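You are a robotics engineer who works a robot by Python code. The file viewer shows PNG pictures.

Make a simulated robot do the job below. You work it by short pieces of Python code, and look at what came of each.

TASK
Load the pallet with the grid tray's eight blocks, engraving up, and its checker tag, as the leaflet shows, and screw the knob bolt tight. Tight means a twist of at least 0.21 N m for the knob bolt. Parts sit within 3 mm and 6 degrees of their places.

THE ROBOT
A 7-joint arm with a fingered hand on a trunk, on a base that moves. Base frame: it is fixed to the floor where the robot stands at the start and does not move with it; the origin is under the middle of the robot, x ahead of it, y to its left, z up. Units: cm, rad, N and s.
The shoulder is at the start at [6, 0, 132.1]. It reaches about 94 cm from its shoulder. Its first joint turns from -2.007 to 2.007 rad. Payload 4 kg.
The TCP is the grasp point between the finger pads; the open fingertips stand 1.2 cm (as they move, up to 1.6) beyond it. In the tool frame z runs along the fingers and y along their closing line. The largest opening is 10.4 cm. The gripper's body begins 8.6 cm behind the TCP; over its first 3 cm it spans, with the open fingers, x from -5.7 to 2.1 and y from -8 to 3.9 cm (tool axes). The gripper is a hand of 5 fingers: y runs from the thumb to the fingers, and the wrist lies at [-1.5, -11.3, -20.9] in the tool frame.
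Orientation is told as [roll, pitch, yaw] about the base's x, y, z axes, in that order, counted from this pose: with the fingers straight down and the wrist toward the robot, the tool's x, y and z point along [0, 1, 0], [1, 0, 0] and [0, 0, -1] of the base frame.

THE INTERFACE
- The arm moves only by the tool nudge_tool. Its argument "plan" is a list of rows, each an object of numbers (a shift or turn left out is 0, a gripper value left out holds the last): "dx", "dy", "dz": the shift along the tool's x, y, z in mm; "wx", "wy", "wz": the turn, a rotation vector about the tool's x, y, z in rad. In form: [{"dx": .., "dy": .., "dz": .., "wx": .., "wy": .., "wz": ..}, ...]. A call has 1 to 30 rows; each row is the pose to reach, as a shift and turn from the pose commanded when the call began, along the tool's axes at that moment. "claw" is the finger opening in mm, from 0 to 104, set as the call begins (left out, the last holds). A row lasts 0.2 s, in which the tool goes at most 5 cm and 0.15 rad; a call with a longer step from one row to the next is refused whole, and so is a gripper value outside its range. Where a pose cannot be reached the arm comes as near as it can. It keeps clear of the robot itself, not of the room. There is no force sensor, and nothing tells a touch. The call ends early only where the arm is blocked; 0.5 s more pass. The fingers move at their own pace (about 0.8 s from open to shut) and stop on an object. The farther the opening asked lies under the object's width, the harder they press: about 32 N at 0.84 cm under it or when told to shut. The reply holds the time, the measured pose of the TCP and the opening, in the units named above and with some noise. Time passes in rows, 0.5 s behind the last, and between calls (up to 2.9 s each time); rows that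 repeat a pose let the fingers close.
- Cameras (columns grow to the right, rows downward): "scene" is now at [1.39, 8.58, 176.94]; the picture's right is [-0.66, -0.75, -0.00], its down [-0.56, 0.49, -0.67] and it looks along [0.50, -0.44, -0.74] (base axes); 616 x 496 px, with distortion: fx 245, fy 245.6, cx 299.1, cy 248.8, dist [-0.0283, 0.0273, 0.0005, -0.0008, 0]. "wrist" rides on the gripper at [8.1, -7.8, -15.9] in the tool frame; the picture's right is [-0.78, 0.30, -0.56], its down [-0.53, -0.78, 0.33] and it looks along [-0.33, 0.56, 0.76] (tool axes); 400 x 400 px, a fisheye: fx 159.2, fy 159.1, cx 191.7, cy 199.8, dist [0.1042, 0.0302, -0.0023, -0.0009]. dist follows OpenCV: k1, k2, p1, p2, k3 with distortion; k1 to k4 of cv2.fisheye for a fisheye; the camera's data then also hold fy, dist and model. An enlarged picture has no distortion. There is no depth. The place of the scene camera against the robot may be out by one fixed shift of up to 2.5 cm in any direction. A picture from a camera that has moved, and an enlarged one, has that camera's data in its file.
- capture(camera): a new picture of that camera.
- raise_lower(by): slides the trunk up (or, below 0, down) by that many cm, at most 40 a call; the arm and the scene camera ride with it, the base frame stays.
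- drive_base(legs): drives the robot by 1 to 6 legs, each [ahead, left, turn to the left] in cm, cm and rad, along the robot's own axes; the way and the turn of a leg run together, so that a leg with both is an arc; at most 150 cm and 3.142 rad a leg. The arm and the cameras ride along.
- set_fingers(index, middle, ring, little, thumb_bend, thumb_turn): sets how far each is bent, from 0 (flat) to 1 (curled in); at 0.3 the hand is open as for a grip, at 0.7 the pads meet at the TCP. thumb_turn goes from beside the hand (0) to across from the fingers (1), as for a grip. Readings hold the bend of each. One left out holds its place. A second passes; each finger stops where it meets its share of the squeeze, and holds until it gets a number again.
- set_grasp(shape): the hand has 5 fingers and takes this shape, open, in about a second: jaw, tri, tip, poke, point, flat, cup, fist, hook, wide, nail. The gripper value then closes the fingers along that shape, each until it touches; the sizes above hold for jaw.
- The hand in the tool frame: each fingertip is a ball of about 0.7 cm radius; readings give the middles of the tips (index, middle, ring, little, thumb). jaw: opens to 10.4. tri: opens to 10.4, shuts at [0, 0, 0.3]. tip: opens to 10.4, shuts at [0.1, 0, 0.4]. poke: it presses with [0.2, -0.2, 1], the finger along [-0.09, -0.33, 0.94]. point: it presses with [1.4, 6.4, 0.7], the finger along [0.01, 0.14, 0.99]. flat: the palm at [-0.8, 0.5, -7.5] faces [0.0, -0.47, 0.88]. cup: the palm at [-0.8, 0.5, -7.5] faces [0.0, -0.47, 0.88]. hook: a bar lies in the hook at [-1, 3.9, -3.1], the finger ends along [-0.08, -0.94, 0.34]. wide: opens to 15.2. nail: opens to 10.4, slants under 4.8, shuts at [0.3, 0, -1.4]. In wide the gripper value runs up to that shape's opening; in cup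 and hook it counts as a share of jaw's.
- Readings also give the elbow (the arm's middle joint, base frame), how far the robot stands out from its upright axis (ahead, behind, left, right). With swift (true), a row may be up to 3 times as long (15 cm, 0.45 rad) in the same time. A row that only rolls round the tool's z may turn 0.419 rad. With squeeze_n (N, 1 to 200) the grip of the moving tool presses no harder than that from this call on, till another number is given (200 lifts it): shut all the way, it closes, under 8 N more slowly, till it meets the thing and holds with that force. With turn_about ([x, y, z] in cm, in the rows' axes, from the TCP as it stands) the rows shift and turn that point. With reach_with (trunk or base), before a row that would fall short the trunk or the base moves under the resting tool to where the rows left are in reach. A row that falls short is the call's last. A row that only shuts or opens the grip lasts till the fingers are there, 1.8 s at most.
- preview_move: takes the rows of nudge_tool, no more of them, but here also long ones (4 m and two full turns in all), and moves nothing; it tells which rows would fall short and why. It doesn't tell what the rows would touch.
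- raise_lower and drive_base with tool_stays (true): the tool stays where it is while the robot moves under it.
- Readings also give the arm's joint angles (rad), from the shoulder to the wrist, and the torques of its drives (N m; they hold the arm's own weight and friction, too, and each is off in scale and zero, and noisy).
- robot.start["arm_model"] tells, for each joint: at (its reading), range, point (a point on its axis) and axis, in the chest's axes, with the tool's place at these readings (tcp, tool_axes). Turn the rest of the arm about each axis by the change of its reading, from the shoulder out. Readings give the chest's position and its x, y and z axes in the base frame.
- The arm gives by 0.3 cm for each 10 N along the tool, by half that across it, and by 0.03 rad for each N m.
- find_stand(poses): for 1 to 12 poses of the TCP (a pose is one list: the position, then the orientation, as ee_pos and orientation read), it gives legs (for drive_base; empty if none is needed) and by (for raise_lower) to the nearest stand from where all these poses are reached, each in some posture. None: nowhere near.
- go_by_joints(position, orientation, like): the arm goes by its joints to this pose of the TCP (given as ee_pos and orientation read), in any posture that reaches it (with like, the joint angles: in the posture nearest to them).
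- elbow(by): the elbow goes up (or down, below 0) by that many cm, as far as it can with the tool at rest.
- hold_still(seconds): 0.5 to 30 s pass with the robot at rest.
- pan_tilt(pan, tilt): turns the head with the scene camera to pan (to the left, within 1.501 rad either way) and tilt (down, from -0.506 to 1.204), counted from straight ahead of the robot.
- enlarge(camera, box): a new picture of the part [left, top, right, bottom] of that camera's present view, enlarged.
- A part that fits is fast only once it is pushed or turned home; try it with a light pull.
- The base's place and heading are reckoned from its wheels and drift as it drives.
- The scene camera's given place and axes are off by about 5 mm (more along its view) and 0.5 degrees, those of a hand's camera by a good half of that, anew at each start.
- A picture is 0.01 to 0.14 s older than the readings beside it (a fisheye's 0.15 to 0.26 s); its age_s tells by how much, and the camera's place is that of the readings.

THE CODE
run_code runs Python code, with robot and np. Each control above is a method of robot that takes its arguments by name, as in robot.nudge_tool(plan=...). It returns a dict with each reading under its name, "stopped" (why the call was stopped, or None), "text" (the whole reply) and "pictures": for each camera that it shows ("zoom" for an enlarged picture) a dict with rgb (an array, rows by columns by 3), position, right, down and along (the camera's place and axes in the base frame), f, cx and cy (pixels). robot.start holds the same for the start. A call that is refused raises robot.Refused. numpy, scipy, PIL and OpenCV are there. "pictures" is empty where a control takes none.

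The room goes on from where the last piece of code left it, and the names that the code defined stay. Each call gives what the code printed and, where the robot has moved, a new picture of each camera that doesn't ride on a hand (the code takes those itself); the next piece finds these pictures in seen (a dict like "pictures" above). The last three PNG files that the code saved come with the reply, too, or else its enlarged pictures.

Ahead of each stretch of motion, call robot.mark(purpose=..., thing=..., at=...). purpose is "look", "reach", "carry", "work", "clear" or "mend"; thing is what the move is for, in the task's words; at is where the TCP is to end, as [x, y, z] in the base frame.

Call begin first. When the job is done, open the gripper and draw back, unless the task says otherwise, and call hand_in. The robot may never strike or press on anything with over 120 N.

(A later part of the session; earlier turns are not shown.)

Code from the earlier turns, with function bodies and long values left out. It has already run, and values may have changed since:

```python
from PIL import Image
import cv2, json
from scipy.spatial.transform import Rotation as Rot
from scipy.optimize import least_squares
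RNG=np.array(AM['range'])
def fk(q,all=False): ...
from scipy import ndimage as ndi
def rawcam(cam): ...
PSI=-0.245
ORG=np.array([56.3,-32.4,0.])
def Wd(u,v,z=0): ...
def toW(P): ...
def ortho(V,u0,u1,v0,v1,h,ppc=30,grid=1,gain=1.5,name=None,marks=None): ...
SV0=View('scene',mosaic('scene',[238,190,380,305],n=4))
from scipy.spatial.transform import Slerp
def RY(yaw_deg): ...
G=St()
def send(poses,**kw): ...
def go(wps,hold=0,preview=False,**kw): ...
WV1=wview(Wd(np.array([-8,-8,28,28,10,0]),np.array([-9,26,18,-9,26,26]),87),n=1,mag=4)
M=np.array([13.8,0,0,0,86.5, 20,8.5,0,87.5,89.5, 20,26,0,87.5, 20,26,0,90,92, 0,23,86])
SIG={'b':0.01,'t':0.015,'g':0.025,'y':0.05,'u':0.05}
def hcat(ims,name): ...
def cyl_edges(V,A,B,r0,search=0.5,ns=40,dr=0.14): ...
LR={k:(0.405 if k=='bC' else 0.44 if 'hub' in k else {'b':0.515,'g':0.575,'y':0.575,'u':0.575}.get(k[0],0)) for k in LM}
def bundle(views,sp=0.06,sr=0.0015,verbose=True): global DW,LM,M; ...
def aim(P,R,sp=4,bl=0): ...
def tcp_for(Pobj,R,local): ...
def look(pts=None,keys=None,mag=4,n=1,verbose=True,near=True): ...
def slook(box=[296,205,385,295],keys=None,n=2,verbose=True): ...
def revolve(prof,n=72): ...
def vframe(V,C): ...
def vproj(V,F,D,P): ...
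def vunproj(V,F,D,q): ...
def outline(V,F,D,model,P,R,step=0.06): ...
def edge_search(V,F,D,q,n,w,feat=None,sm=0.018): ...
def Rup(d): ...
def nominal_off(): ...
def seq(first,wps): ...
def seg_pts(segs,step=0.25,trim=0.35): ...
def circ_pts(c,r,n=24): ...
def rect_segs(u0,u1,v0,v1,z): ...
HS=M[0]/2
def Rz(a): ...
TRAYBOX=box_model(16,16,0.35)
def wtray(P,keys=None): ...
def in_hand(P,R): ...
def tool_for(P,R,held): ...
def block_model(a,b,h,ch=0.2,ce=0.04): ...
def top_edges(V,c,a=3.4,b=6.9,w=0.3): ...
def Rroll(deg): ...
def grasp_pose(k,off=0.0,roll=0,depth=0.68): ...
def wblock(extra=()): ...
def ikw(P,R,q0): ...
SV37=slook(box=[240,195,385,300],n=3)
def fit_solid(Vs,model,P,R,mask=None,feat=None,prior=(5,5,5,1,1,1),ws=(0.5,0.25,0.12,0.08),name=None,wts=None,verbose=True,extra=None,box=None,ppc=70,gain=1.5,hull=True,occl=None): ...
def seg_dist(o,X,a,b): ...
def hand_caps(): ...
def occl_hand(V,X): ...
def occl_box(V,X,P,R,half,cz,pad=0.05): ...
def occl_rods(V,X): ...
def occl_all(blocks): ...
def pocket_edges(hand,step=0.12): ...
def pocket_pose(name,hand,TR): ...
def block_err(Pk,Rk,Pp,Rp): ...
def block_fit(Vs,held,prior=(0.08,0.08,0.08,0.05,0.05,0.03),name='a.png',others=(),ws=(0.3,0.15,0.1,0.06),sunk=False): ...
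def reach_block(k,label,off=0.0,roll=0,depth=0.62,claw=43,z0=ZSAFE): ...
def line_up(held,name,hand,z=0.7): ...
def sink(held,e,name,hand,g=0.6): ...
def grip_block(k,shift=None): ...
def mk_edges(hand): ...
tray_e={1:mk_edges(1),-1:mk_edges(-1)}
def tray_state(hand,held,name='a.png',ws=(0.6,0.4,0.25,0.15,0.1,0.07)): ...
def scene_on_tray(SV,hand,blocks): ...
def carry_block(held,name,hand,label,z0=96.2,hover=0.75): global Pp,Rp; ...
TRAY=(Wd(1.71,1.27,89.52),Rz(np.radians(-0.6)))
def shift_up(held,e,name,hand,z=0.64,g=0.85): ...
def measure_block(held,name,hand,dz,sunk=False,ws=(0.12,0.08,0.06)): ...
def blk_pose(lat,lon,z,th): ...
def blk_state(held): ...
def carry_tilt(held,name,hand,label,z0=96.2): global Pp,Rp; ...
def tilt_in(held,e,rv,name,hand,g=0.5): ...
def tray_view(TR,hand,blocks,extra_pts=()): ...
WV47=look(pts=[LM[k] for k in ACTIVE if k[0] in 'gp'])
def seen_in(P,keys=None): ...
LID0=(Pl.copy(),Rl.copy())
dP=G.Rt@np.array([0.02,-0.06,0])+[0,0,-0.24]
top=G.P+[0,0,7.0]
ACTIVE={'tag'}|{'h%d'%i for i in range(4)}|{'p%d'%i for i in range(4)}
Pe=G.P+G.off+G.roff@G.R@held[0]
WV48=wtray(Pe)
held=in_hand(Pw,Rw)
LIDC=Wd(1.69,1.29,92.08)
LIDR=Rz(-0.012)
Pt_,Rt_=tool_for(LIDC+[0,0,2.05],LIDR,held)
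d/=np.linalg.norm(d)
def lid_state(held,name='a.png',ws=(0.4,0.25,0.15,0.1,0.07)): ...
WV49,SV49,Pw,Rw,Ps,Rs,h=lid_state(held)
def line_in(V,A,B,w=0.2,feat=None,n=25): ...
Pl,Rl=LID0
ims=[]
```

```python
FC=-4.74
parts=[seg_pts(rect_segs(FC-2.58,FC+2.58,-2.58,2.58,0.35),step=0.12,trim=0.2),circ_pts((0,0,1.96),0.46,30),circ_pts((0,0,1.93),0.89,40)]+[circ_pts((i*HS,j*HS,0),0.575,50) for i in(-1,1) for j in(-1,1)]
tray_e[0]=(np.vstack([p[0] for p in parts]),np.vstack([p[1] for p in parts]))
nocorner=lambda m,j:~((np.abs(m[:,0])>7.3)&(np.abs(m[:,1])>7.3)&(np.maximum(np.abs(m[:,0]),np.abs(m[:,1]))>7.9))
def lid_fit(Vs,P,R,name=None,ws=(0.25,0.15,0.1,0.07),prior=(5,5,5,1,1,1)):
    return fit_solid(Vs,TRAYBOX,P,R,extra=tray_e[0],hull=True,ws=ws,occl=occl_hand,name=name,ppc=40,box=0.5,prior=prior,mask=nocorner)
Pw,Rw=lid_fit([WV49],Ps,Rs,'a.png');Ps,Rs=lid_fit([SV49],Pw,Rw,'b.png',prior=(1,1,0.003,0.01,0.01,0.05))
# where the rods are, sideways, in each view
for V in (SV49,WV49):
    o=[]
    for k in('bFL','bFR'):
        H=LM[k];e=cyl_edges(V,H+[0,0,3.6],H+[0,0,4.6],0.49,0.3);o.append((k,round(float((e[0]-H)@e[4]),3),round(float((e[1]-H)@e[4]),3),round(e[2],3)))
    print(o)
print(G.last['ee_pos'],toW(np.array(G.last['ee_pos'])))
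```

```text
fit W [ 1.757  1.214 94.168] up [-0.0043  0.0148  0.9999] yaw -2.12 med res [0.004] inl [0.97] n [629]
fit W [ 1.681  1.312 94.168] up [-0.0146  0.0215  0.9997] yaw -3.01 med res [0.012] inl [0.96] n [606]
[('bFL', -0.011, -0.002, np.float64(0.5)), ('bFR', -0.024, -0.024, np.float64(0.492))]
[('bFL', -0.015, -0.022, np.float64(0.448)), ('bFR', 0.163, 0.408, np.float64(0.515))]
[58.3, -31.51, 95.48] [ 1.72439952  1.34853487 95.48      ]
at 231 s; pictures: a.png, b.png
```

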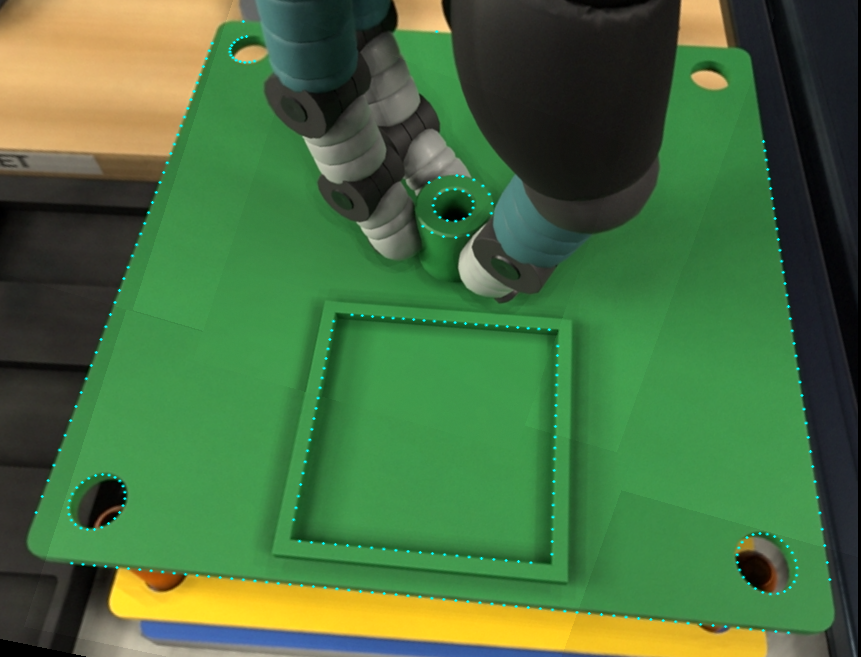

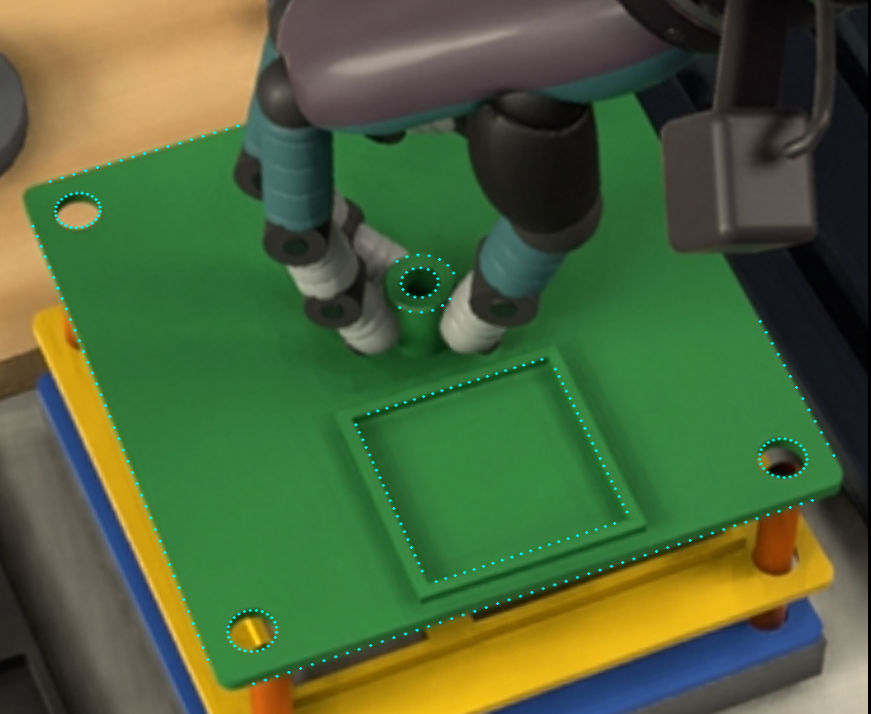

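```python
WV50=wtray(Pw);SV50=slook(box=[240,195,385,300],verbose=True)
Pw2,Rw2=lid_fit([WV50],Pw,Rw);Ps2,Rs2=lid_fit([SV50],Ps,Rs,prior=(1,1,0.003,0.01,0.01,0.05))
print(WV50.raw.get('age_s'),robot.capture(camera='scene')['pictures']['scene'].get('age_s'),robot.capture(camera='scene').get('time'))
# check both cameras on the yellow tray's visible edges
oc=lambda V,X: occl_hand(V,X)|occl_rods(V,X)|occl_box(V,X,Pw,Rw,(8,8,0.2),-0.18)
ex=seg_pts(rect_segs(-7.98,7.98,-7.98,7.98,0),step=0.12,trim=0.6)
for V,nm in((WV50,'a.png'),(SV50,'b.png')):
    fit_solid([V],TRAYBOX,*TRAY,extra=ex,hull=False,ws=(0.2,0.12,0.08),occl=oc,prior=(0.3,0.3,0.001,1e-4,1e-4,0.05),name=nm,ppc=40,box=0.5)
```

```text
wrist reg [ 0.0117 -0.0166 -0.0063 -0.0003 -0.0001 -0.0003] {'tag': 0.001}
tool W [ 1.709  1.148 95.54 ] off W [-0.111  0.131  0.26 ] rot off [-0.0022  0.0003 -0.0037]
scene reg [ 0.0215 -0.0276 -0.028   0.      0.0002  0.0002] {'p3': 0.004, 'tag': 0.002}
fit W [ 1.759  1.214 94.164] up [-0.0043  0.0144  0.9999] yaw -2.12 med res [0.004] inl [0.97] n [629]
fit W [ 1.681  1.322 94.168] up [-0.0142  0.0214  0.9997] yaw -3.01 med res [0.012] inl [0.95] n [605]
0.238 0.108 None
fit W [ 1.599  1.228 89.52 ] up [ 0. -0.  1.] yaw -0.78 med res [0.003] inl [1.0] n [130]
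fit W [ 1.591  1.406 89.52 ] up [-0.  0.  1.] yaw -0.66 med res [0.007] inl [1.0] n [262]
at 231 s; pictures: a.png, b.png
```

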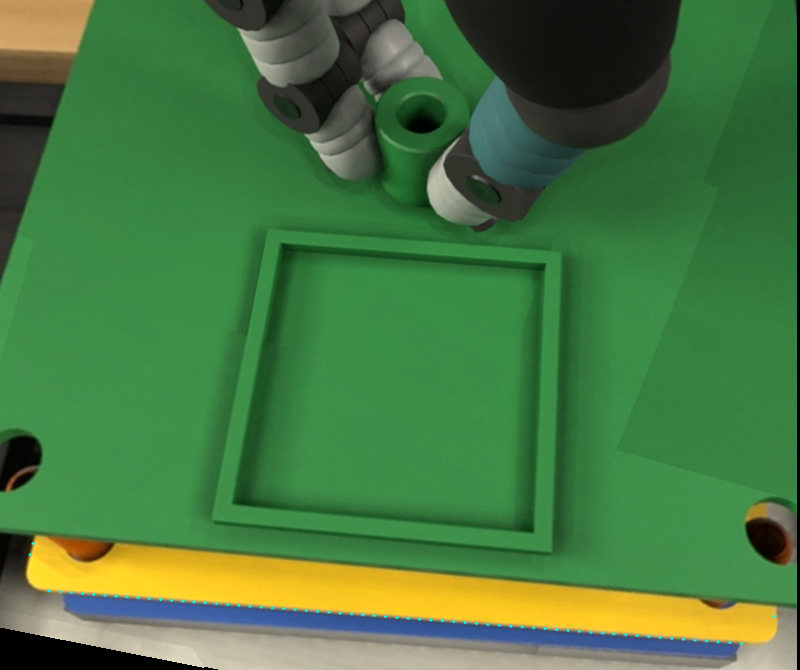

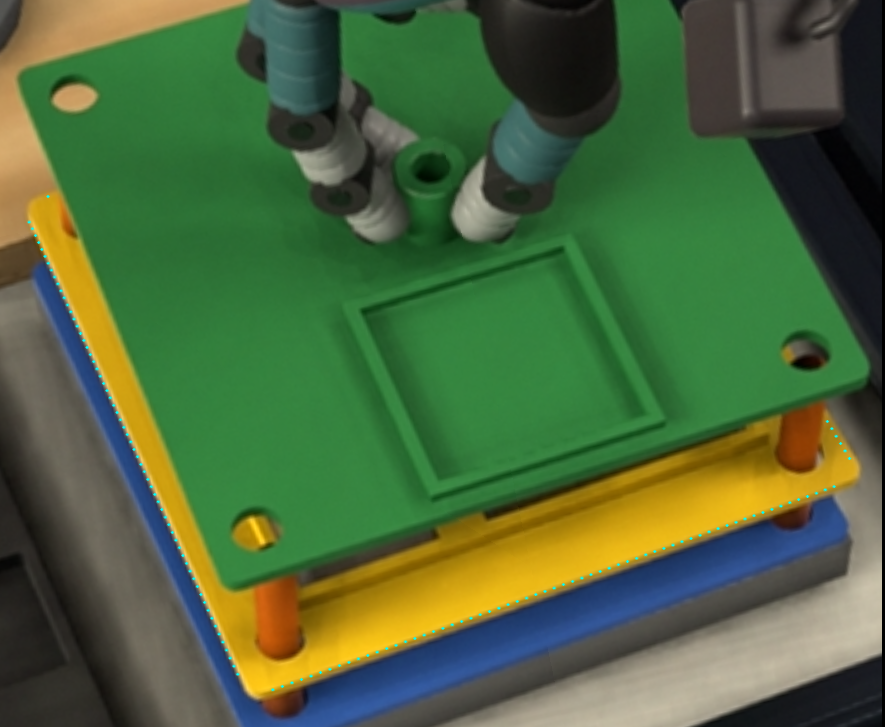

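```python
G.off=Wd(-0.1,0.25,0.22)-ORG;G.Pt=G.P+G.off
held=in_hand(Ps2,Rs2);print(held[0])
Pt_,Rt_=tool_for(LIDC+[0,0,1.95],LIDR,held)
robot.mark(purpose='carry',thing='green lid onto the rods',at=tool_for(LIDC,LIDR,held)[0].round(1).tolist())
Pc,Rc_,_,_=aim(Pt_,Rt_)
sl=Slerp([0,1],Rot.from_matrix([G.R,Rc_]))
r=send([(G.P+(Pc-G.P)*s,sl(s).as_matrix()) for s in(0.15,0.5,0.85,0.97,1.0)])
def lid_state(held,name='a.png'):
    P=G.P+G.off+G.roff@G.R@held[0]
    WV=wtray(P);SV=slook(box=[240,195,385,300],verbose=False)
    Pw,Rw=lid_fit([WV],G.Pt+G.Rt@held[0],G.Rt@held[1],name,ws=(0.4,0.25,0.15,0.1,0.07))
    Ps,Rs=lid_fit([SV],Pw,Rw,'b.png',prior=(1,1,0.003,0.01,0.01,0.05))
    return WV,SV,Pw,Rw,Ps,Rs,in_hand(Pw,Rw)
WV51,SV51,Pw,Rw,Ps,Rs,h=lid_state(held);print(h[0].round(3))
```

```text
[0.07448994 0.00067814 1.33189307]
t 232.1 W [ 1.64  1.04 95.34] read-cmd(W) [-0.21  0.08  0.2 ] rot [-0.     0.003 -0.006] w 0.84 stopped None
  tips [[0.88, 0.94, 0.4], [-0.9, 1.19, 0.4], [0.08, -1.31, 0.29]] q [0.801, 0.969, 0.545, 1.635, 0.424, 0.55, -1.758] chest z 122.17
wrist reg [ 0.0915 -0.0951 -0.0203 -0.0016 -0.001  -0.0019] {'tag': 0.004}
tool W [ 1.88   1.076 95.375] off W [0.029 0.117 0.235] rot off [-0.0038  0.0024 -0.0078]
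fit W [ 1.906  1.162 94.004] up [ 0.0066 -0.0006  1.    ] yaw -0.88 med res [0.005] inl [0.96] n [627]
fit W [ 1.711  1.33  94.004] up [0.0027 0.001  1.    ] yaw -0.98 med res [0.011] inl [0.95] n [609]
[0.008 0.06  1.372]
at 232 s; pictures: scene, a.png, b.png
```

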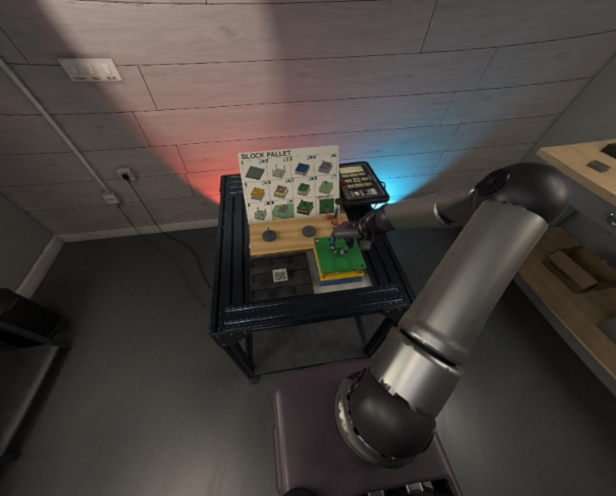

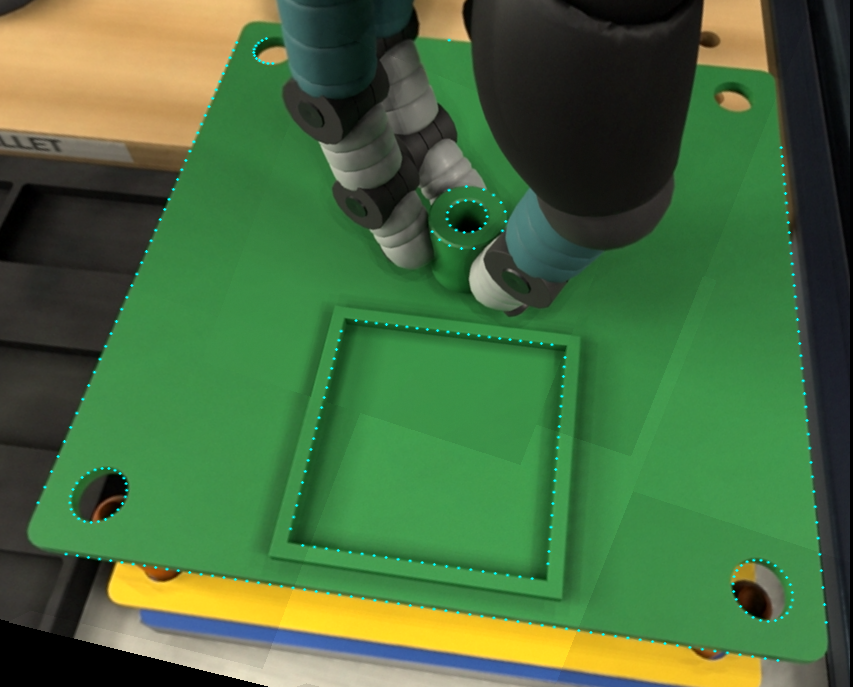

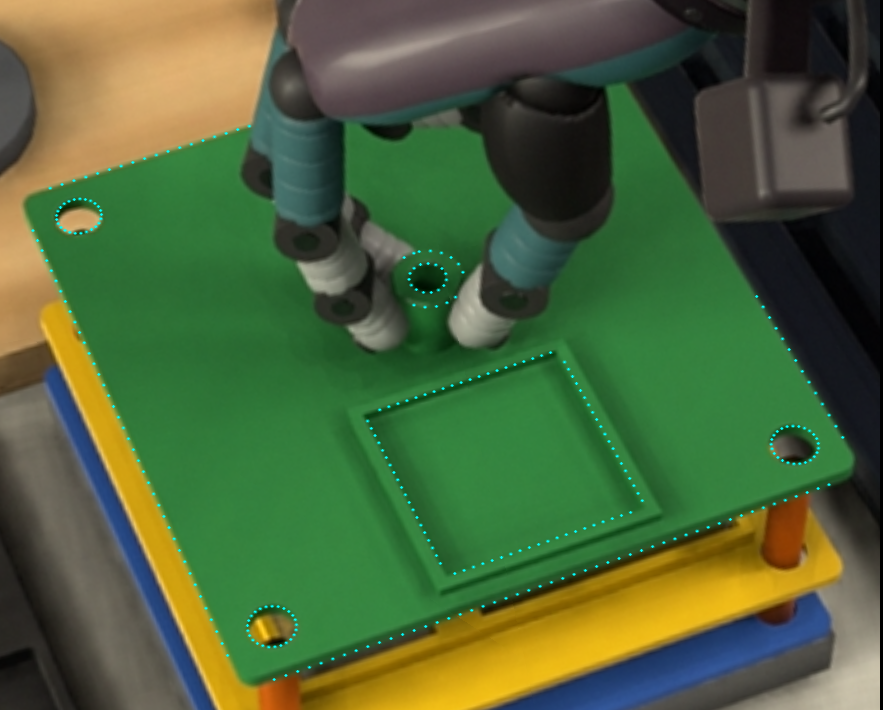

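```python
import copy
def moved(V,dP): 
    V2=copy.copy(V);V2.p=V.p+dP;return V2
V2=moved(WV51,Ps-Pw)
ims=[]
for k in('bFL','bFR'):
    c=toW(LM[k]);a=np.linspace(0,2*np.pi,24)
    ims.append(ortho(V2,c[0]-1.2,c[0]+1.2,c[1]-1.2,c[1]+1.2,93.13,ppc=150,grid=0,gain=2.5,marks=[np.c_[c[0]+0.29*np.cos(a),c[1]+0.29*np.sin(a)]]))
hcat(ims,'a.png')
oc=lambda V,X: occl_hand(V,X)|occl_rods(V,X)|occl_box(V,X,Ps,Rs,(8,8,0.2),-0.18)
for V in(V2,SV51):
    fit_solid([V],TRAYBOX,*TRAY,extra=ex,hull=False,ws=(0.2,0.12,0.08),occl=oc,prior=(0.3,0.3,0.001,1e-4,1e-4,0.05))
```

```text
fit W [ 1.513  1.352 89.52 ] up [ 0. -0.  1.] yaw -0.48 med res [0.004] inl [1.0] n [129]
fit W [ 1.581  1.398 89.52 ] up [-0.  0.  1.] yaw -0.69 med res [0.006] inl [1.0] n [261]
at 232 s; pictures: a.png
```

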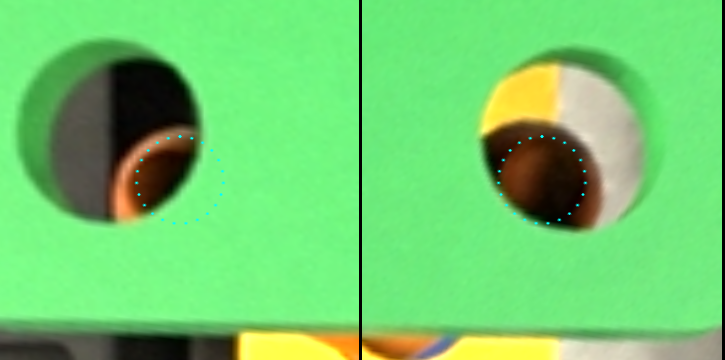

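```python
held=h
dP=Wd(-0.06,0,0)-ORG;Rn=Rot.from_euler('z',0.003).as_matrix()@G.R;P0_=G.P.copy()
r=go([(P0_+dP+[0,0,-0.45],Rn,0.3,0),(P0_+dP+[0,0,-1.2],Rn,0.3,0),(P0_+dP+[0,0,-1.85],Rn,0.45)])
WV52,SV52,Pw,Rw,Ps,Rs,h=lid_state(held);print(h[0].round(3))
```

```text
t 233.9 W [ 1.72  1.05 93.54] read-cmd(W) [-0.07  0.09  0.25] rot [-0.001  0.004  0.001] w 0.84 stopped None
  tips [[0.88, 0.94, 0.4], [-0.9, 1.19, 0.4], [0.08, -1.31, 0.29]] q [0.803, 1.014, 0.545, 1.623, 0.414, 0.531, -1.78] chest z 122.17
wrist reg [-0.035  -0.0216  0.128   0.0003 -0.0005 -0.0012] {'h2': 0.006, 'tag': 0.003}
tool W [ 1.661  1.181 93.577] off W [-0.13   0.223  0.286] rot off [-0.0009  0.0044 -0.0004]
fit W [ 1.68   1.264 92.211] up [ 0.0064 -0.0034  1.    ] yaw -0.69 med res [0.004] inl [0.95] n [625]
fit W [ 1.589  1.308 92.211] up [0.0028 0.0028 1.    ] yaw -0.59 med res [0.011] inl [0.97] n [608]
[0.006 0.054 1.367]
at 234 s; pictures: scene, a.png, b.png
```

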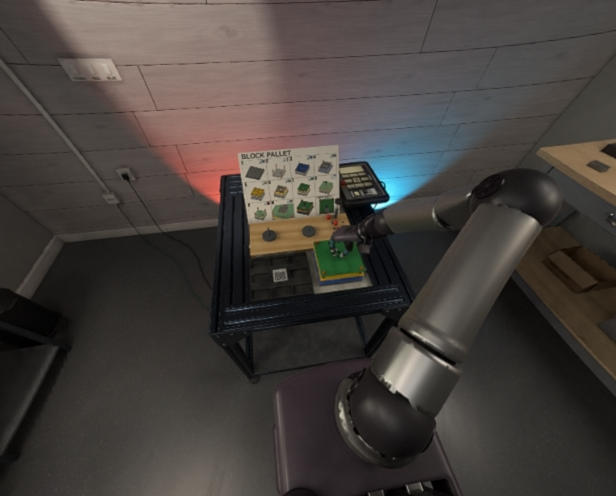

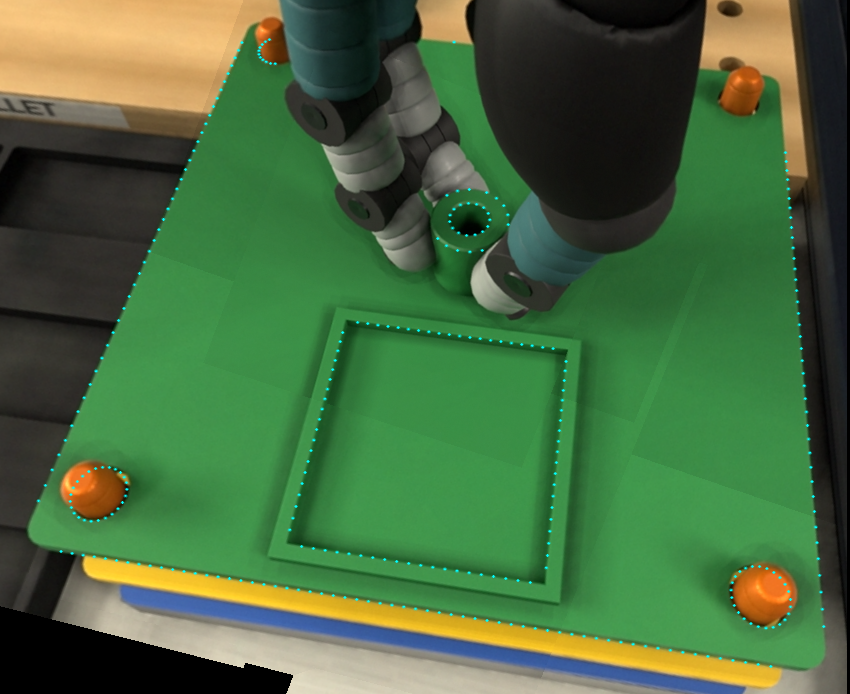

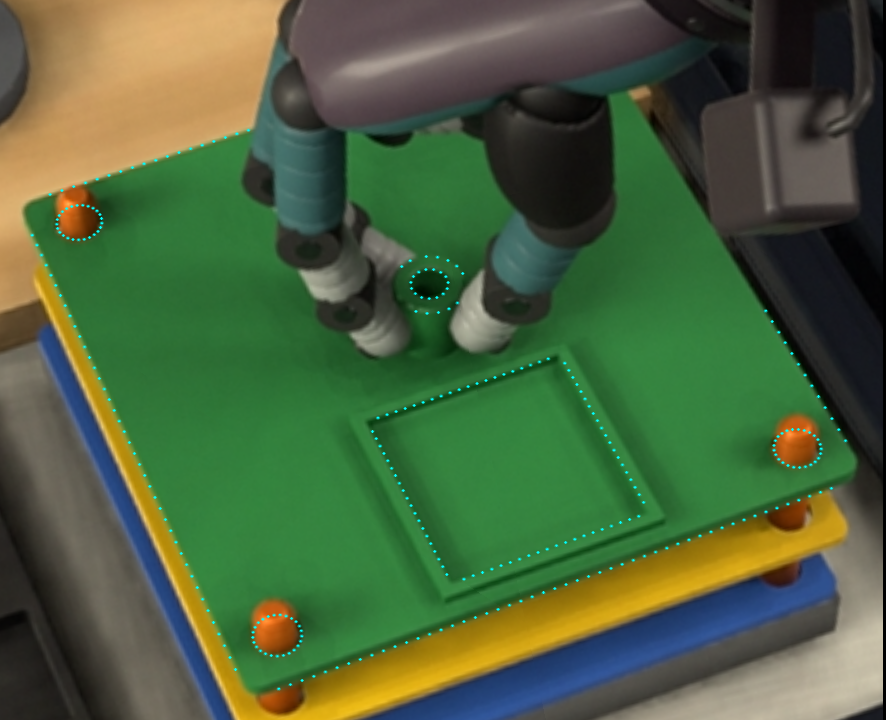

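```python
def crop(V,P,half,ppc=60,gain=1.6,pts=None):
    F,D=vframe(V,P);c=vproj(V,F,D,P[None])[0];hx,hy=half if np.ndim(half) else (half,half)
    X,Y=np.meshgrid(np.arange(c[0]-hx,c[0]+hx,1/ppc),np.arange(c[1]-hy,c[1]+hy,1/ppc));im,_=V.sample(vunproj(V,F,D,np.stack([X,Y],-1)))
    im=np.clip(im*gain,0,255).astype(np.uint8).copy()
    if pts is not None:
        for qq in (vproj(V,F,D,pts)-[c[0]-hx,c[1]-hy])*ppc: cv2.circle(im,(int(qq[0]*16),int(qq[1]*16)),14,(0,255,255),-1,cv2.LINE_AA,4)
    return im
views={k:v for k,v in globals().items() if (k.startswith('WV') or k.startswith('SV')) and hasattr(v,'sample')}
K0=Wd(26.8,-4.62,95.9);ks=seen_in(K0);print([(k,toW(views[k].p).round(0).tolist()) for k in ks])
hcat([crop(views[k],K0-[0,0,1.5],(2.6,4.2),ppc=55,gain=2.5) for k in('SV0','WV25','WV26','WV1','WV2') if k in ks],'a.png')
```

```text
[('SV0', [-50.0, 24.0, 165.0]), ('WV0', [-34.0, -31.0, 124.0]), ('WV25', [21.0, 4.0, 108.0]), ('SV28', [-49.0, 24.0, 165.0]), ('SV30', [-49.0, 24.0, 165.0]), ('SV31', [-50.0, 24.0, 165.0]), ('SV31b', [-50.0, 24.0, 165.0]), ('SV32', [-50.0, 24.0, 165.0]), ('SV33', [-50.0, 24.0, 165.0]), ('SV34', [-50.0, 24.0, 165.0]), ('SV37', [-50.0, 24.0, 165.0]), ('SV38', [-50.0, 24.0, 165.0]), ('SV39', [-50.0, 24.0, 165.0]), ('SV40', [-50.0, 24.0, 165.0]), ('SV42', [-50.0, 24.0, 165.0]), ('SV43', [-50.0, 24.0, 165.0]), ('SV44', [-50.0, 24.0, 165.0]), ('SV45', [-50.0, 24.0, 165.0]), ('SV46', [-49.0, 24.0, 165.0]), ('WV47b', [9.0, 8.0, 105.0]), ('WV48', [9.0, 8.0, 112.0]), ('SV49', [-50.0, 24.0, 165.0]), ('SV50', [-50.0, 24.0, 165.0]), ('SV51', [-50.0, 24.0, 165.0]), ('SV52', [-50.0, 24.0, 165.0])]
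at 234 s; pictures: a.png
```

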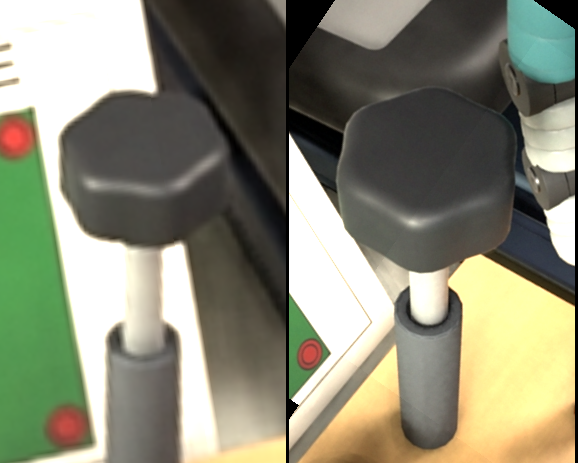

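```python
hcat([crop(views[k],K0-[0,0,0.8],(2.4,3.0),ppc=55,gain=2.5) for k in('SV37','SV52','WV25','WV47b','WV48')],'a.png')
hcat([ortho(views[k],24.5,29.2,-7,-2.3,96.6,ppc=70,gain=3.0) for k in('SV0','SV37','WV25','WV48')],'b.png')
```

```text
at 234 s; pictures: a.png, b.png
```

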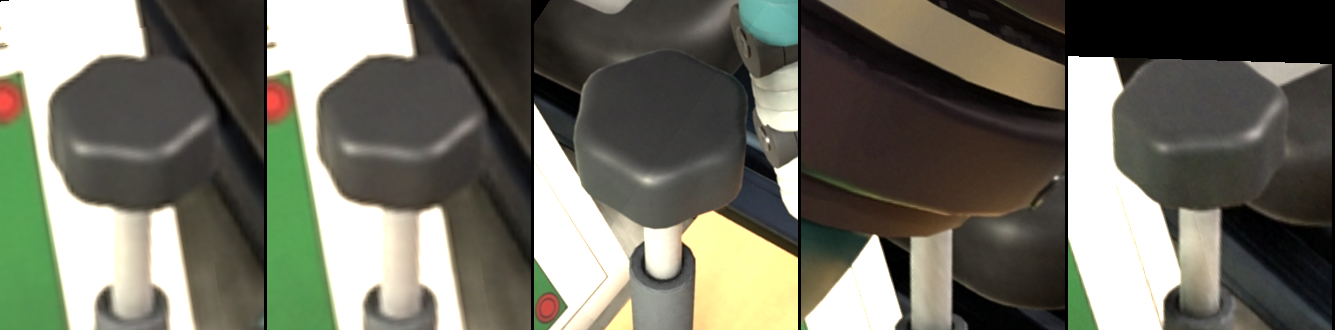

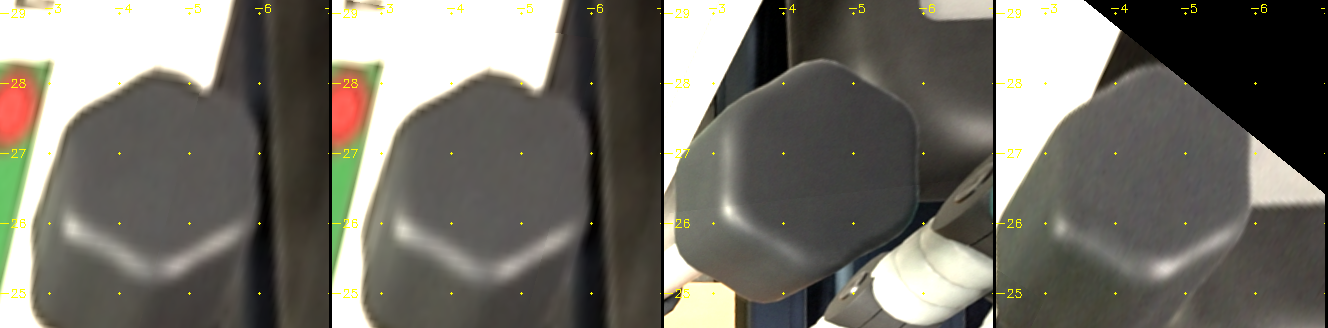

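```python
def knob_model(a=2.75,h=1.5,rc=0.4,re=0.2):
    """origin: middle of the top face; corners along local x"""
    pts=[]
    for dz,ins in [(-re*(1-np.sin(t)),re*(1-np.cos(t))) for t in np.linspace(0,np.pi/2,4)]+[(-h+re*(1-np.sin(t)),re*(1-np.cos(t))) for t in np.linspace(0,np.pi/2,4)]:
        for k in range(6):
            c=(a/2-rc)/np.cos(np.pi/6)*np.array([np.cos(k*np.pi/3),np.sin(k*np.pi/3)])
            for t in k*np.pi/3+np.linspace(-np.pi/6,np.pi/6,5): pts.append(np.r_[c+(rc-ins)*np.array([np.cos(t),np.sin(t)]),dz])
    return np.array(pts)
def fit_shape(Vs,mk,x0,pr,P,R,ws=(0.2,0.12,0.08,0.06),mask=None):
    """x = dP(3), yaw, shape parameters"""
    x=np.r_[0,0,0,0,x0];xi=x.copy();pr=np.array(pr,float)
    pose=lambda x:(P+x[:3],Rot.from_euler('z',x[3]).as_matrix()@R)
    for w in ws:
        data=[];Pp_,Rp_=pose(x);mod=mk(*x[4:])
        for j,V in enumerate(Vs):
            F,D=vframe(V,Pp_+Rp_@mod.mean(0));m,n=outline(V,F,D,mod,Pp_,Rp_,step=0.05)
            if mask is not None: k=mask(V,m,Pp_,Rp_);m,n=m[k],n[k]
            q=vproj(V,F,D,m@Rp_.T+Pp_);t,s,ok=edge_search(V,F,D,q,n,w,None);wt=np.minimum(s/max(np.percentile(s,50),1e-6),1)*ok
            data.append((V,F,D,n,q+t[:,None]*n,wt))
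        def f(x):
            Pp_,Rp_=pose(x);X=mk(*x[4:])@Rp_.T+Pp_;o=[]
            for V,F,D,n,e,wt in data:
                q=vproj(V,F,D,X);o.append(wt*((q@n.T).max(0)-(e*n).sum(1))/0.02)
            o=np.concatenate(o);return np.r_[0.4*np.sign(o)*np.sqrt(np.log1p(o**2)),(x-xi)/pr]
        x=least_squares(f,x,x_scale=np.minimum(pr,0.1)).x
    Pp_,Rp_=pose(x);print('W',toW(Pp_).round(3),'yaw %.1f'%np.degrees(np.arctan2(Rp_[1,0],Rp_[0,0])-PSI),'shape',x[4:].round(3),'med',np.median(np.abs(f(x))).round(2));return Pp_,Rp_,x[4:]
Vs=[views[k] for k in('SV0','SV37','SV52','WV25','WV48')]
KP,KR,ks_=fit_shape(Vs,knob_model,[2.75,1.5,0.4,0.2],[1,1,1,0.2,0.3,0.3,0.2,0.1],Wd(26.8,-4.58,96.62),Rz(0))
KNOB=knob_model(*ks_)
hcat([crop(V,KP-[0,0,0.8],(2.0,2.0),ppc=70,gain=2.5,pts=outline(V,*vframe(V,KP),KNOB,KP,KR,step=0.12)[0]@KR.T+KP) for V in Vs],'a.png')
print(RNG)
q=np.array(G.last['joint_angles'] if 'joint_angles' in G.last else G.last['joints']);print(G.last.keys())
```

```text
W [26.934 -4.7   96.463] yaw -0.4 shape [2.92  1.411 0.633 0.202] med 0.13
[[-1.95477  1.95477]
 [-0.31416  2.70526]
 [-2.56563  2.56563]
 [ 0.03491  2.6529 ]
 [-2.86234  2.86234]
 [-2.00713  2.00713]
 [-3.00197  3.00197]]
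Traceback (most recent call last):
  File "code138", line 32, in <module>
    q=np.array(G.last['joint_angles'] if 'joint_angles' in G.last else G.last['joints']);print(G.last.keys())
                                                                       ~~~~~~^^^^^^^^^^
KeyError: 'joints'
at 234 s; pictures: a.png
```

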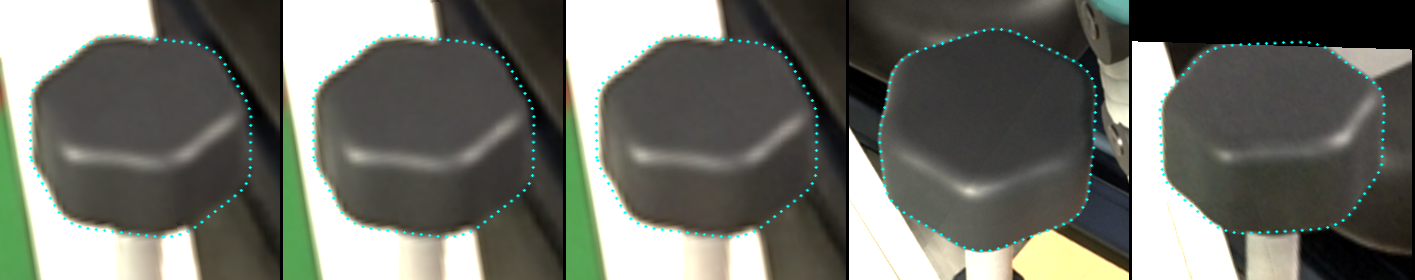

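```python
V=SV37;P=K0-[0,0,1.5];F,D=vframe(V,P);c=vproj(V,F,D,P[None])[0]
X,Y=np.meshgrid(np.arange(c[0]-10,c[0]-1.2,0.02),np.arange(c[1]-3,c[1]+4.2,0.02));W3=vunproj(V,F,D,np.stack([X,Y],-1));im,_=V.sample(W3)
red=(im[...,0]>1.6*im[...,1])&(im[...,0]>60);lab,n=ndi.label(ndi.binary_fill_holes(ndi.binary_closing(red,iterations=3)))
for i in range(1,n+1):
    m=lab==i
    if m.sum()<300: continue
    p=W3[m].mean(0);d=(p-V.p)/np.linalg.norm(p-V.p);ts=np.linalg.norm(p-V.p)+np.arange(0,22,0.1);Q=V.p+ts[:,None]*d
    s,ok=WV48.sample(Q);sc_=ndi.uniform_filter1d((s[:,0]-s[:,1])*ok,7);k=np.argmax(sc_);print(m.sum(),toW(Q[k]).round(2),sc_[k].round())
CH=np.array(G.last['chest position']);CR=np.array(G.last['chest axes']).T
q0=np.array(G.last['joint angles'])
for rng_ in (range(50,200,20),range(50,-200,-20)):
    q=q0.copy()
    for y in rng_:
        for yy in (y,):
            q,e=ikw(Wd(1.7,1.3,95.5),RY(yy),q)
        print(y,q.round(2),round(e,3),'elbow W',toW(CH+CR@fk(q,True)[2][3]).round(0))
```

```text
874 [33.74 -4.53 91.18] 75.0
883 [29.74  2.43 94.75] 21.0
401 [30.6  -4.4  86.36] 48.0
50 [ 0.8   0.94  0.54  1.67  0.43  0.49 -1.74] 0.001 elbow W [-27. -10. 143.]
70 [ 0.76  1.01  0.53  1.51  0.29  0.77 -1.88] 0.003 elbow W [-26. -10. 141.]
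90 [ 0.7   1.08  0.53  1.35  0.16  1.04 -2.04] 0.003 elbow W [-24. -10. 139.]
110 [ 0.62  1.14  0.54  1.2   0.03  1.27 -2.21] 0.003 elbow W [-22.  -9. 137.]
130 [ 0.54  1.19  0.54  1.08 -0.1   1.46 -2.42] 0.003 elbow W [-19.  -7. 135.]
150 [ 0.46  1.22  0.53  1.01 -0.25  1.6  -2.65] 0.002 elbow W [-18.  -5. 134.]
170 [ 0.39  1.22  0.53  1.   -0.4   1.67 -2.89] 0.002 elbow W [-17.  -3. 134.]
190 [ 0.47  1.3   0.83  1.06 -0.82  1.76 -3.  ] 0.011 elbow W [-17.  -5. 132.]
50 [ 0.8   0.94  0.54  1.67  0.43  0.49 -1.74] 0.001 elbow W [-27. -10. 143.]
30 [ 0.81  0.9   0.57  1.81  0.59  0.19 -1.6 ] 0.003 elbow W [-29. -10. 144.]
10 [ 0.81  0.88  0.63  1.91  0.73 -0.11 -1.43] 0.003 elbow W [-29. -10. 145.]
-10 [ 0.74  0.87  0.65  1.96  0.9  -0.4  -1.24] 0.003 elbow W [-28.  -8. 145.]
-30 [ 0.64  0.87  0.65  1.96  1.12 -0.65 -1.08] 0.003 elbow W [-26.  -6. 145.]
-50 [ 0.55  0.9   0.67  1.89  1.36 -0.88 -0.94] 0.003 elbow W [-24.  -5. 144.]
-70 [ 0.47  0.95  0.68  1.78  1.58 -1.09 -0.8 ] 0.002 elbow W [-22.  -3. 142.]
-90 [ 0.42  1.01  0.68  1.63  1.78 -1.27 -0.66] 0.002 elbow W [-20.  -2. 141.]
-110 [ 0.38  1.08  0.68  1.47  1.96 -1.43 -0.5 ] 0.002 elbow W [-19.  -2. 139.]
-130 [ 0.37  1.14  0.67  1.31  2.13 -1.56 -0.33] 0.002 elbow W [-18.  -2. 137.]
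-150 [ 0.38  1.2   0.67  1.17  2.29 -1.65 -0.14] 0.002 elbow W [-17.  -2. 135.]
-170 [ 0.41  1.24  0.68  1.06  2.45 -1.71  0.08] 0.001 elbow W [-17.  -3. 133.]
-190 [ 0.45  1.27  0.68  1.    2.61 -1.7   0.32] 0.001 elbow W [-17.  -5. 133.]
at 234 s; pictures: none, as the robot has not moved
```

```python
nominal_off();G.off=Wd(-0.1,0.24,0.25)-ORG
R=RY(-30);Pg=tcp_for(KP+Wd(-0.06,0.04,-0.38)-ORG,R,[0,0,0])
first=[(G.P+[0,0,0.0],G.R),(G.P+[0,0,0.1],G.R)]
up=G.P.copy();up[2]=98.0;hi=Pg.copy();hi[2]=100.0
poses=seq(first,[(up,G.R,2.6,2.0),aim(hi,R,4.4,2.0),aim(Pg+[0,0,1.2],R,1.6),aim(Pg,R,0.8)])
print(len(poses),[toW(p[0]).round(1).tolist() for p in poses])
robot.mark(purpose='reach',thing='knob bolt',at=Pg.round(1).tolist())
r=send(poses,claw=40)
w=rawcam('wrist');Image.fromarray(w['rgb']).resize((1000,1000),Image.BICUBIC).save('b.png')
WV53=look(pts=[LM[k] for k in ACTIVE if k[0] in 'hp']+[KP,KP-[0,0,10]],mag=5)
Pk,Rk=fit_solid([WV53],KNOB,KP,KR,ws=(0.3,0.15,0.1,0.07),prior=(1,1,0.1,0.01,0.01,0.1),occl=occl_hand,name='a.png',box=2.5,ppc=70,gain=2.5)
print('knob top in tool',in_hand(Pk,Rk)[0].round(3))
```

```text
20 [[1.8, 1.0, 93.3], [1.8, 1.0, 93.4], [1.8, 1.0, 94.7], [2.1, 0.9, 97.3], [4.2, 0.4, 98.2], [6.5, -0.1, 98.3], [8.9, -0.7, 98.5], [11.2, -1.2, 98.7], [13.6, -1.8, 98.8], [15.9, -2.3, 99.0], [18.2, -2.9, 99.1], [20.6, -3.4, 99.3], [22.9, -4.0, 99.5], [25.2, -4.5, 99.6], [26.8, -4.9, 99.1], [27.0, -4.9, 97.5], [27.0, -4.9, 96.6], [27.0, -4.9, 96.0], [27.0, -4.9, 95.9], [27.0, -4.9, 95.8]]
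t 239.1 W [26.88 -4.67 95.96] read-cmd(W) [-0.1   0.23  0.13] rot [0.004 0.002 0.001] w 4.12 stopped None
  tips [[0.92, 2.69, 0.42], [-0.85, 2.65, 0.38], [0.05, -2.94, 0.27]] q [-0.096, 1.344, -0.7, 0.791, 0.632, 0.548, 0.175] chest z 122.3
wrist reg [ 0.0112  0.0632  0.0968  0.0002  0.0011 -0.0009] {'h0': 0.009, 'h1': 0.005, 'h2': 0.006, 'h3': 0.01, 'p3': 0.04}
tool W [26.872 -4.565 96.029] off W [-0.102  0.335  0.196] rot off [ 0.0036  0.0031 -0.0001]
fit W [26.916 -4.688 96.462] up [0.0003 0.0005 1.    ] yaw 0.28 med res [0.004] inl [0.99] n [133]
knob top in tool [-0.085  0.099 -0.433]
at 239 s; pictures: scene, b.png, a.png
```

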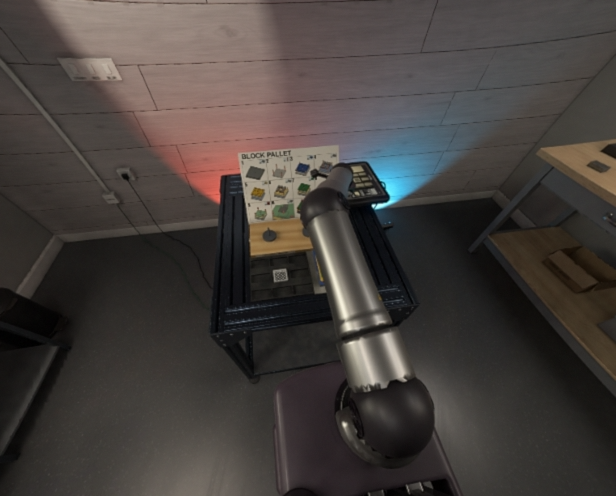

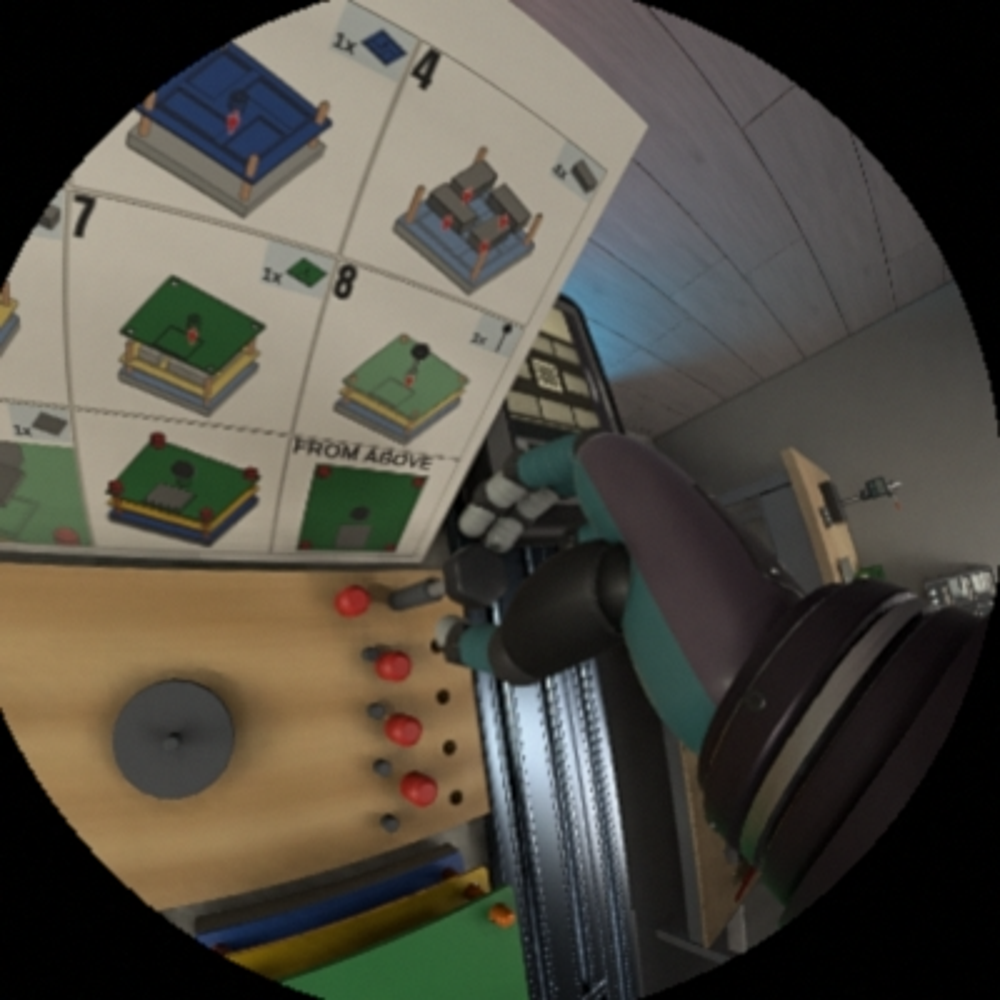

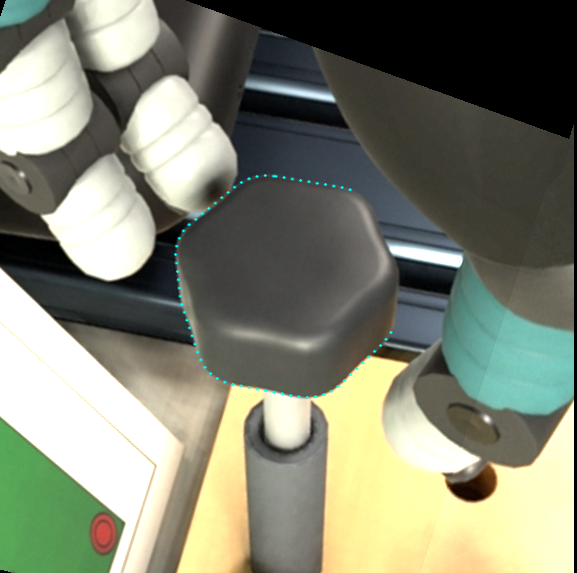

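```python
KP,KR=Pk,Rk
dP=G.Rt@np.array([-0.04,0.08,0])+[0,0,0.05]
top=G.P+dP+[0,0,9.8]
robot.mark(purpose='carry',thing='knob bolt',at=(top+G.off).round(1).tolist())
P0_=G.P.copy()
r=send(seq([(P0_,G.R),(P0_+dP,G.R),(P0_+dP+[0,0,0.1],G.R)],[(P0_+dP+[0,0,1.0],G.R,0.6,0),(top,G.R,1.7)]),claw=0,squeeze_n=12)
WV54=look(pts=[LM[k] for k in ACTIVE if k[0] in 'hp']+[KP+[0,0,10],KP-[0,0,10]],mag=5)
Pk,Rk=fit_solid([WV54],KNOB,KP+[0,0,9.85],KR,ws=(0.3,0.15,0.1,0.07),prior=(0.3,0.3,0.1,0.05,0.05,0.1),occl=occl_hand,name='a.png',box=2.5,ppc=70,gain=2.5)
print('knob top in tool',in_hand(Pk,Rk)[0].round(3))
hcat([crop(WV54,Pk-[0,0,6],(2.5,5),ppc=90,gain=1.8)],'b.png')
```

```text
t 242.7 W [ 26.91  -4.89 106.  ] read-cmd(W) [-0.11  0.09  0.32] rot [0.004 0.002 0.001] w 2.25 stopped None
  tips [[0.85, 1.75, 0.42], [-0.86, 1.84, 0.33], [-0.06, -1.96, 0.28]] q [-0.103, 1.189, -0.723, 0.798, 0.581, 0.689, 0.171] chest z 122.3
wrist reg [ 0.0845  0.0004 -0.0857  0.0004 -0.002  -0.0004] {'h0': 0.004, 'h1': 0.012, 'h2': 0.008, 'h3': 0.007, 'p1': 0.038}
tool W [ 26.842  -4.783 105.817] off W [-0.181  0.192  0.134] rot off [ 0.0035 -0.0001 -0.0006]
fit W [ 26.859  -4.845 106.332] up [0.0065 0.0124 0.9999] yaw -1.74 med res [0.004] inl [1.0] n [68]
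knob top in tool [-0.044  0.046 -0.516]
at 243 s; pictures: scene, a.png, b.png
```

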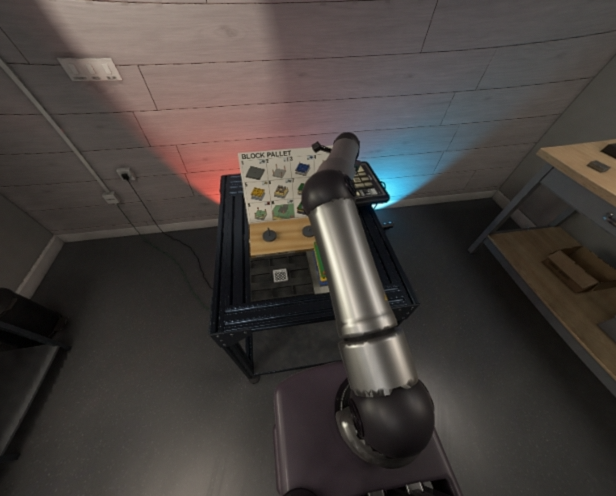

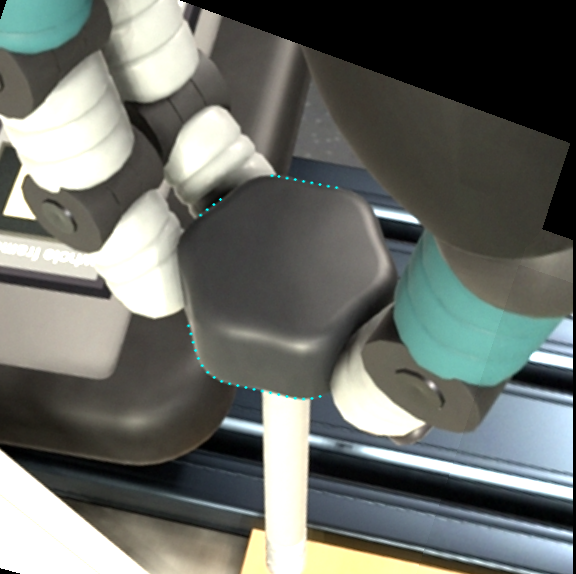

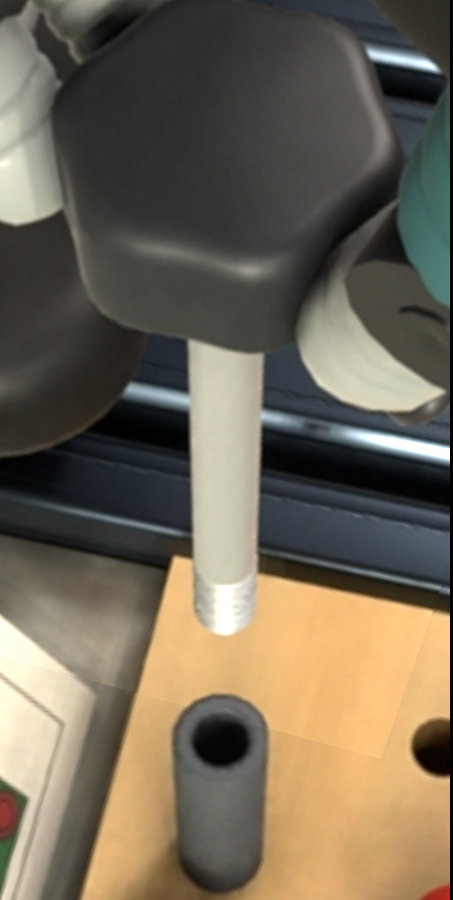

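```python
e=cyl_edges(WV54,Pk-[0,0,7.5],Pk-[0,0,4.0],0.38,0.3);print(toW(e[0]).round(3),toW(e[1]).round(3),e[2])
pts=np.vstack([revolve([(0.38,-L)],n=24) for L in(8,9,10,11)])+Pk
hcat([crop(WV54,Pk-[0,0,9],(1.2,1.5),ppc=250,gain=1.3,pts=pts),crop(WV54,Pk-[0,0,9],(1.2,1.5),ppc=250,gain=1.3)],'a.png')
```

```text
[26.86  -4.845 98.832] [ 26.854  -4.846 102.332] 0.3875614840908853
at 243 s; pictures: a.png
```

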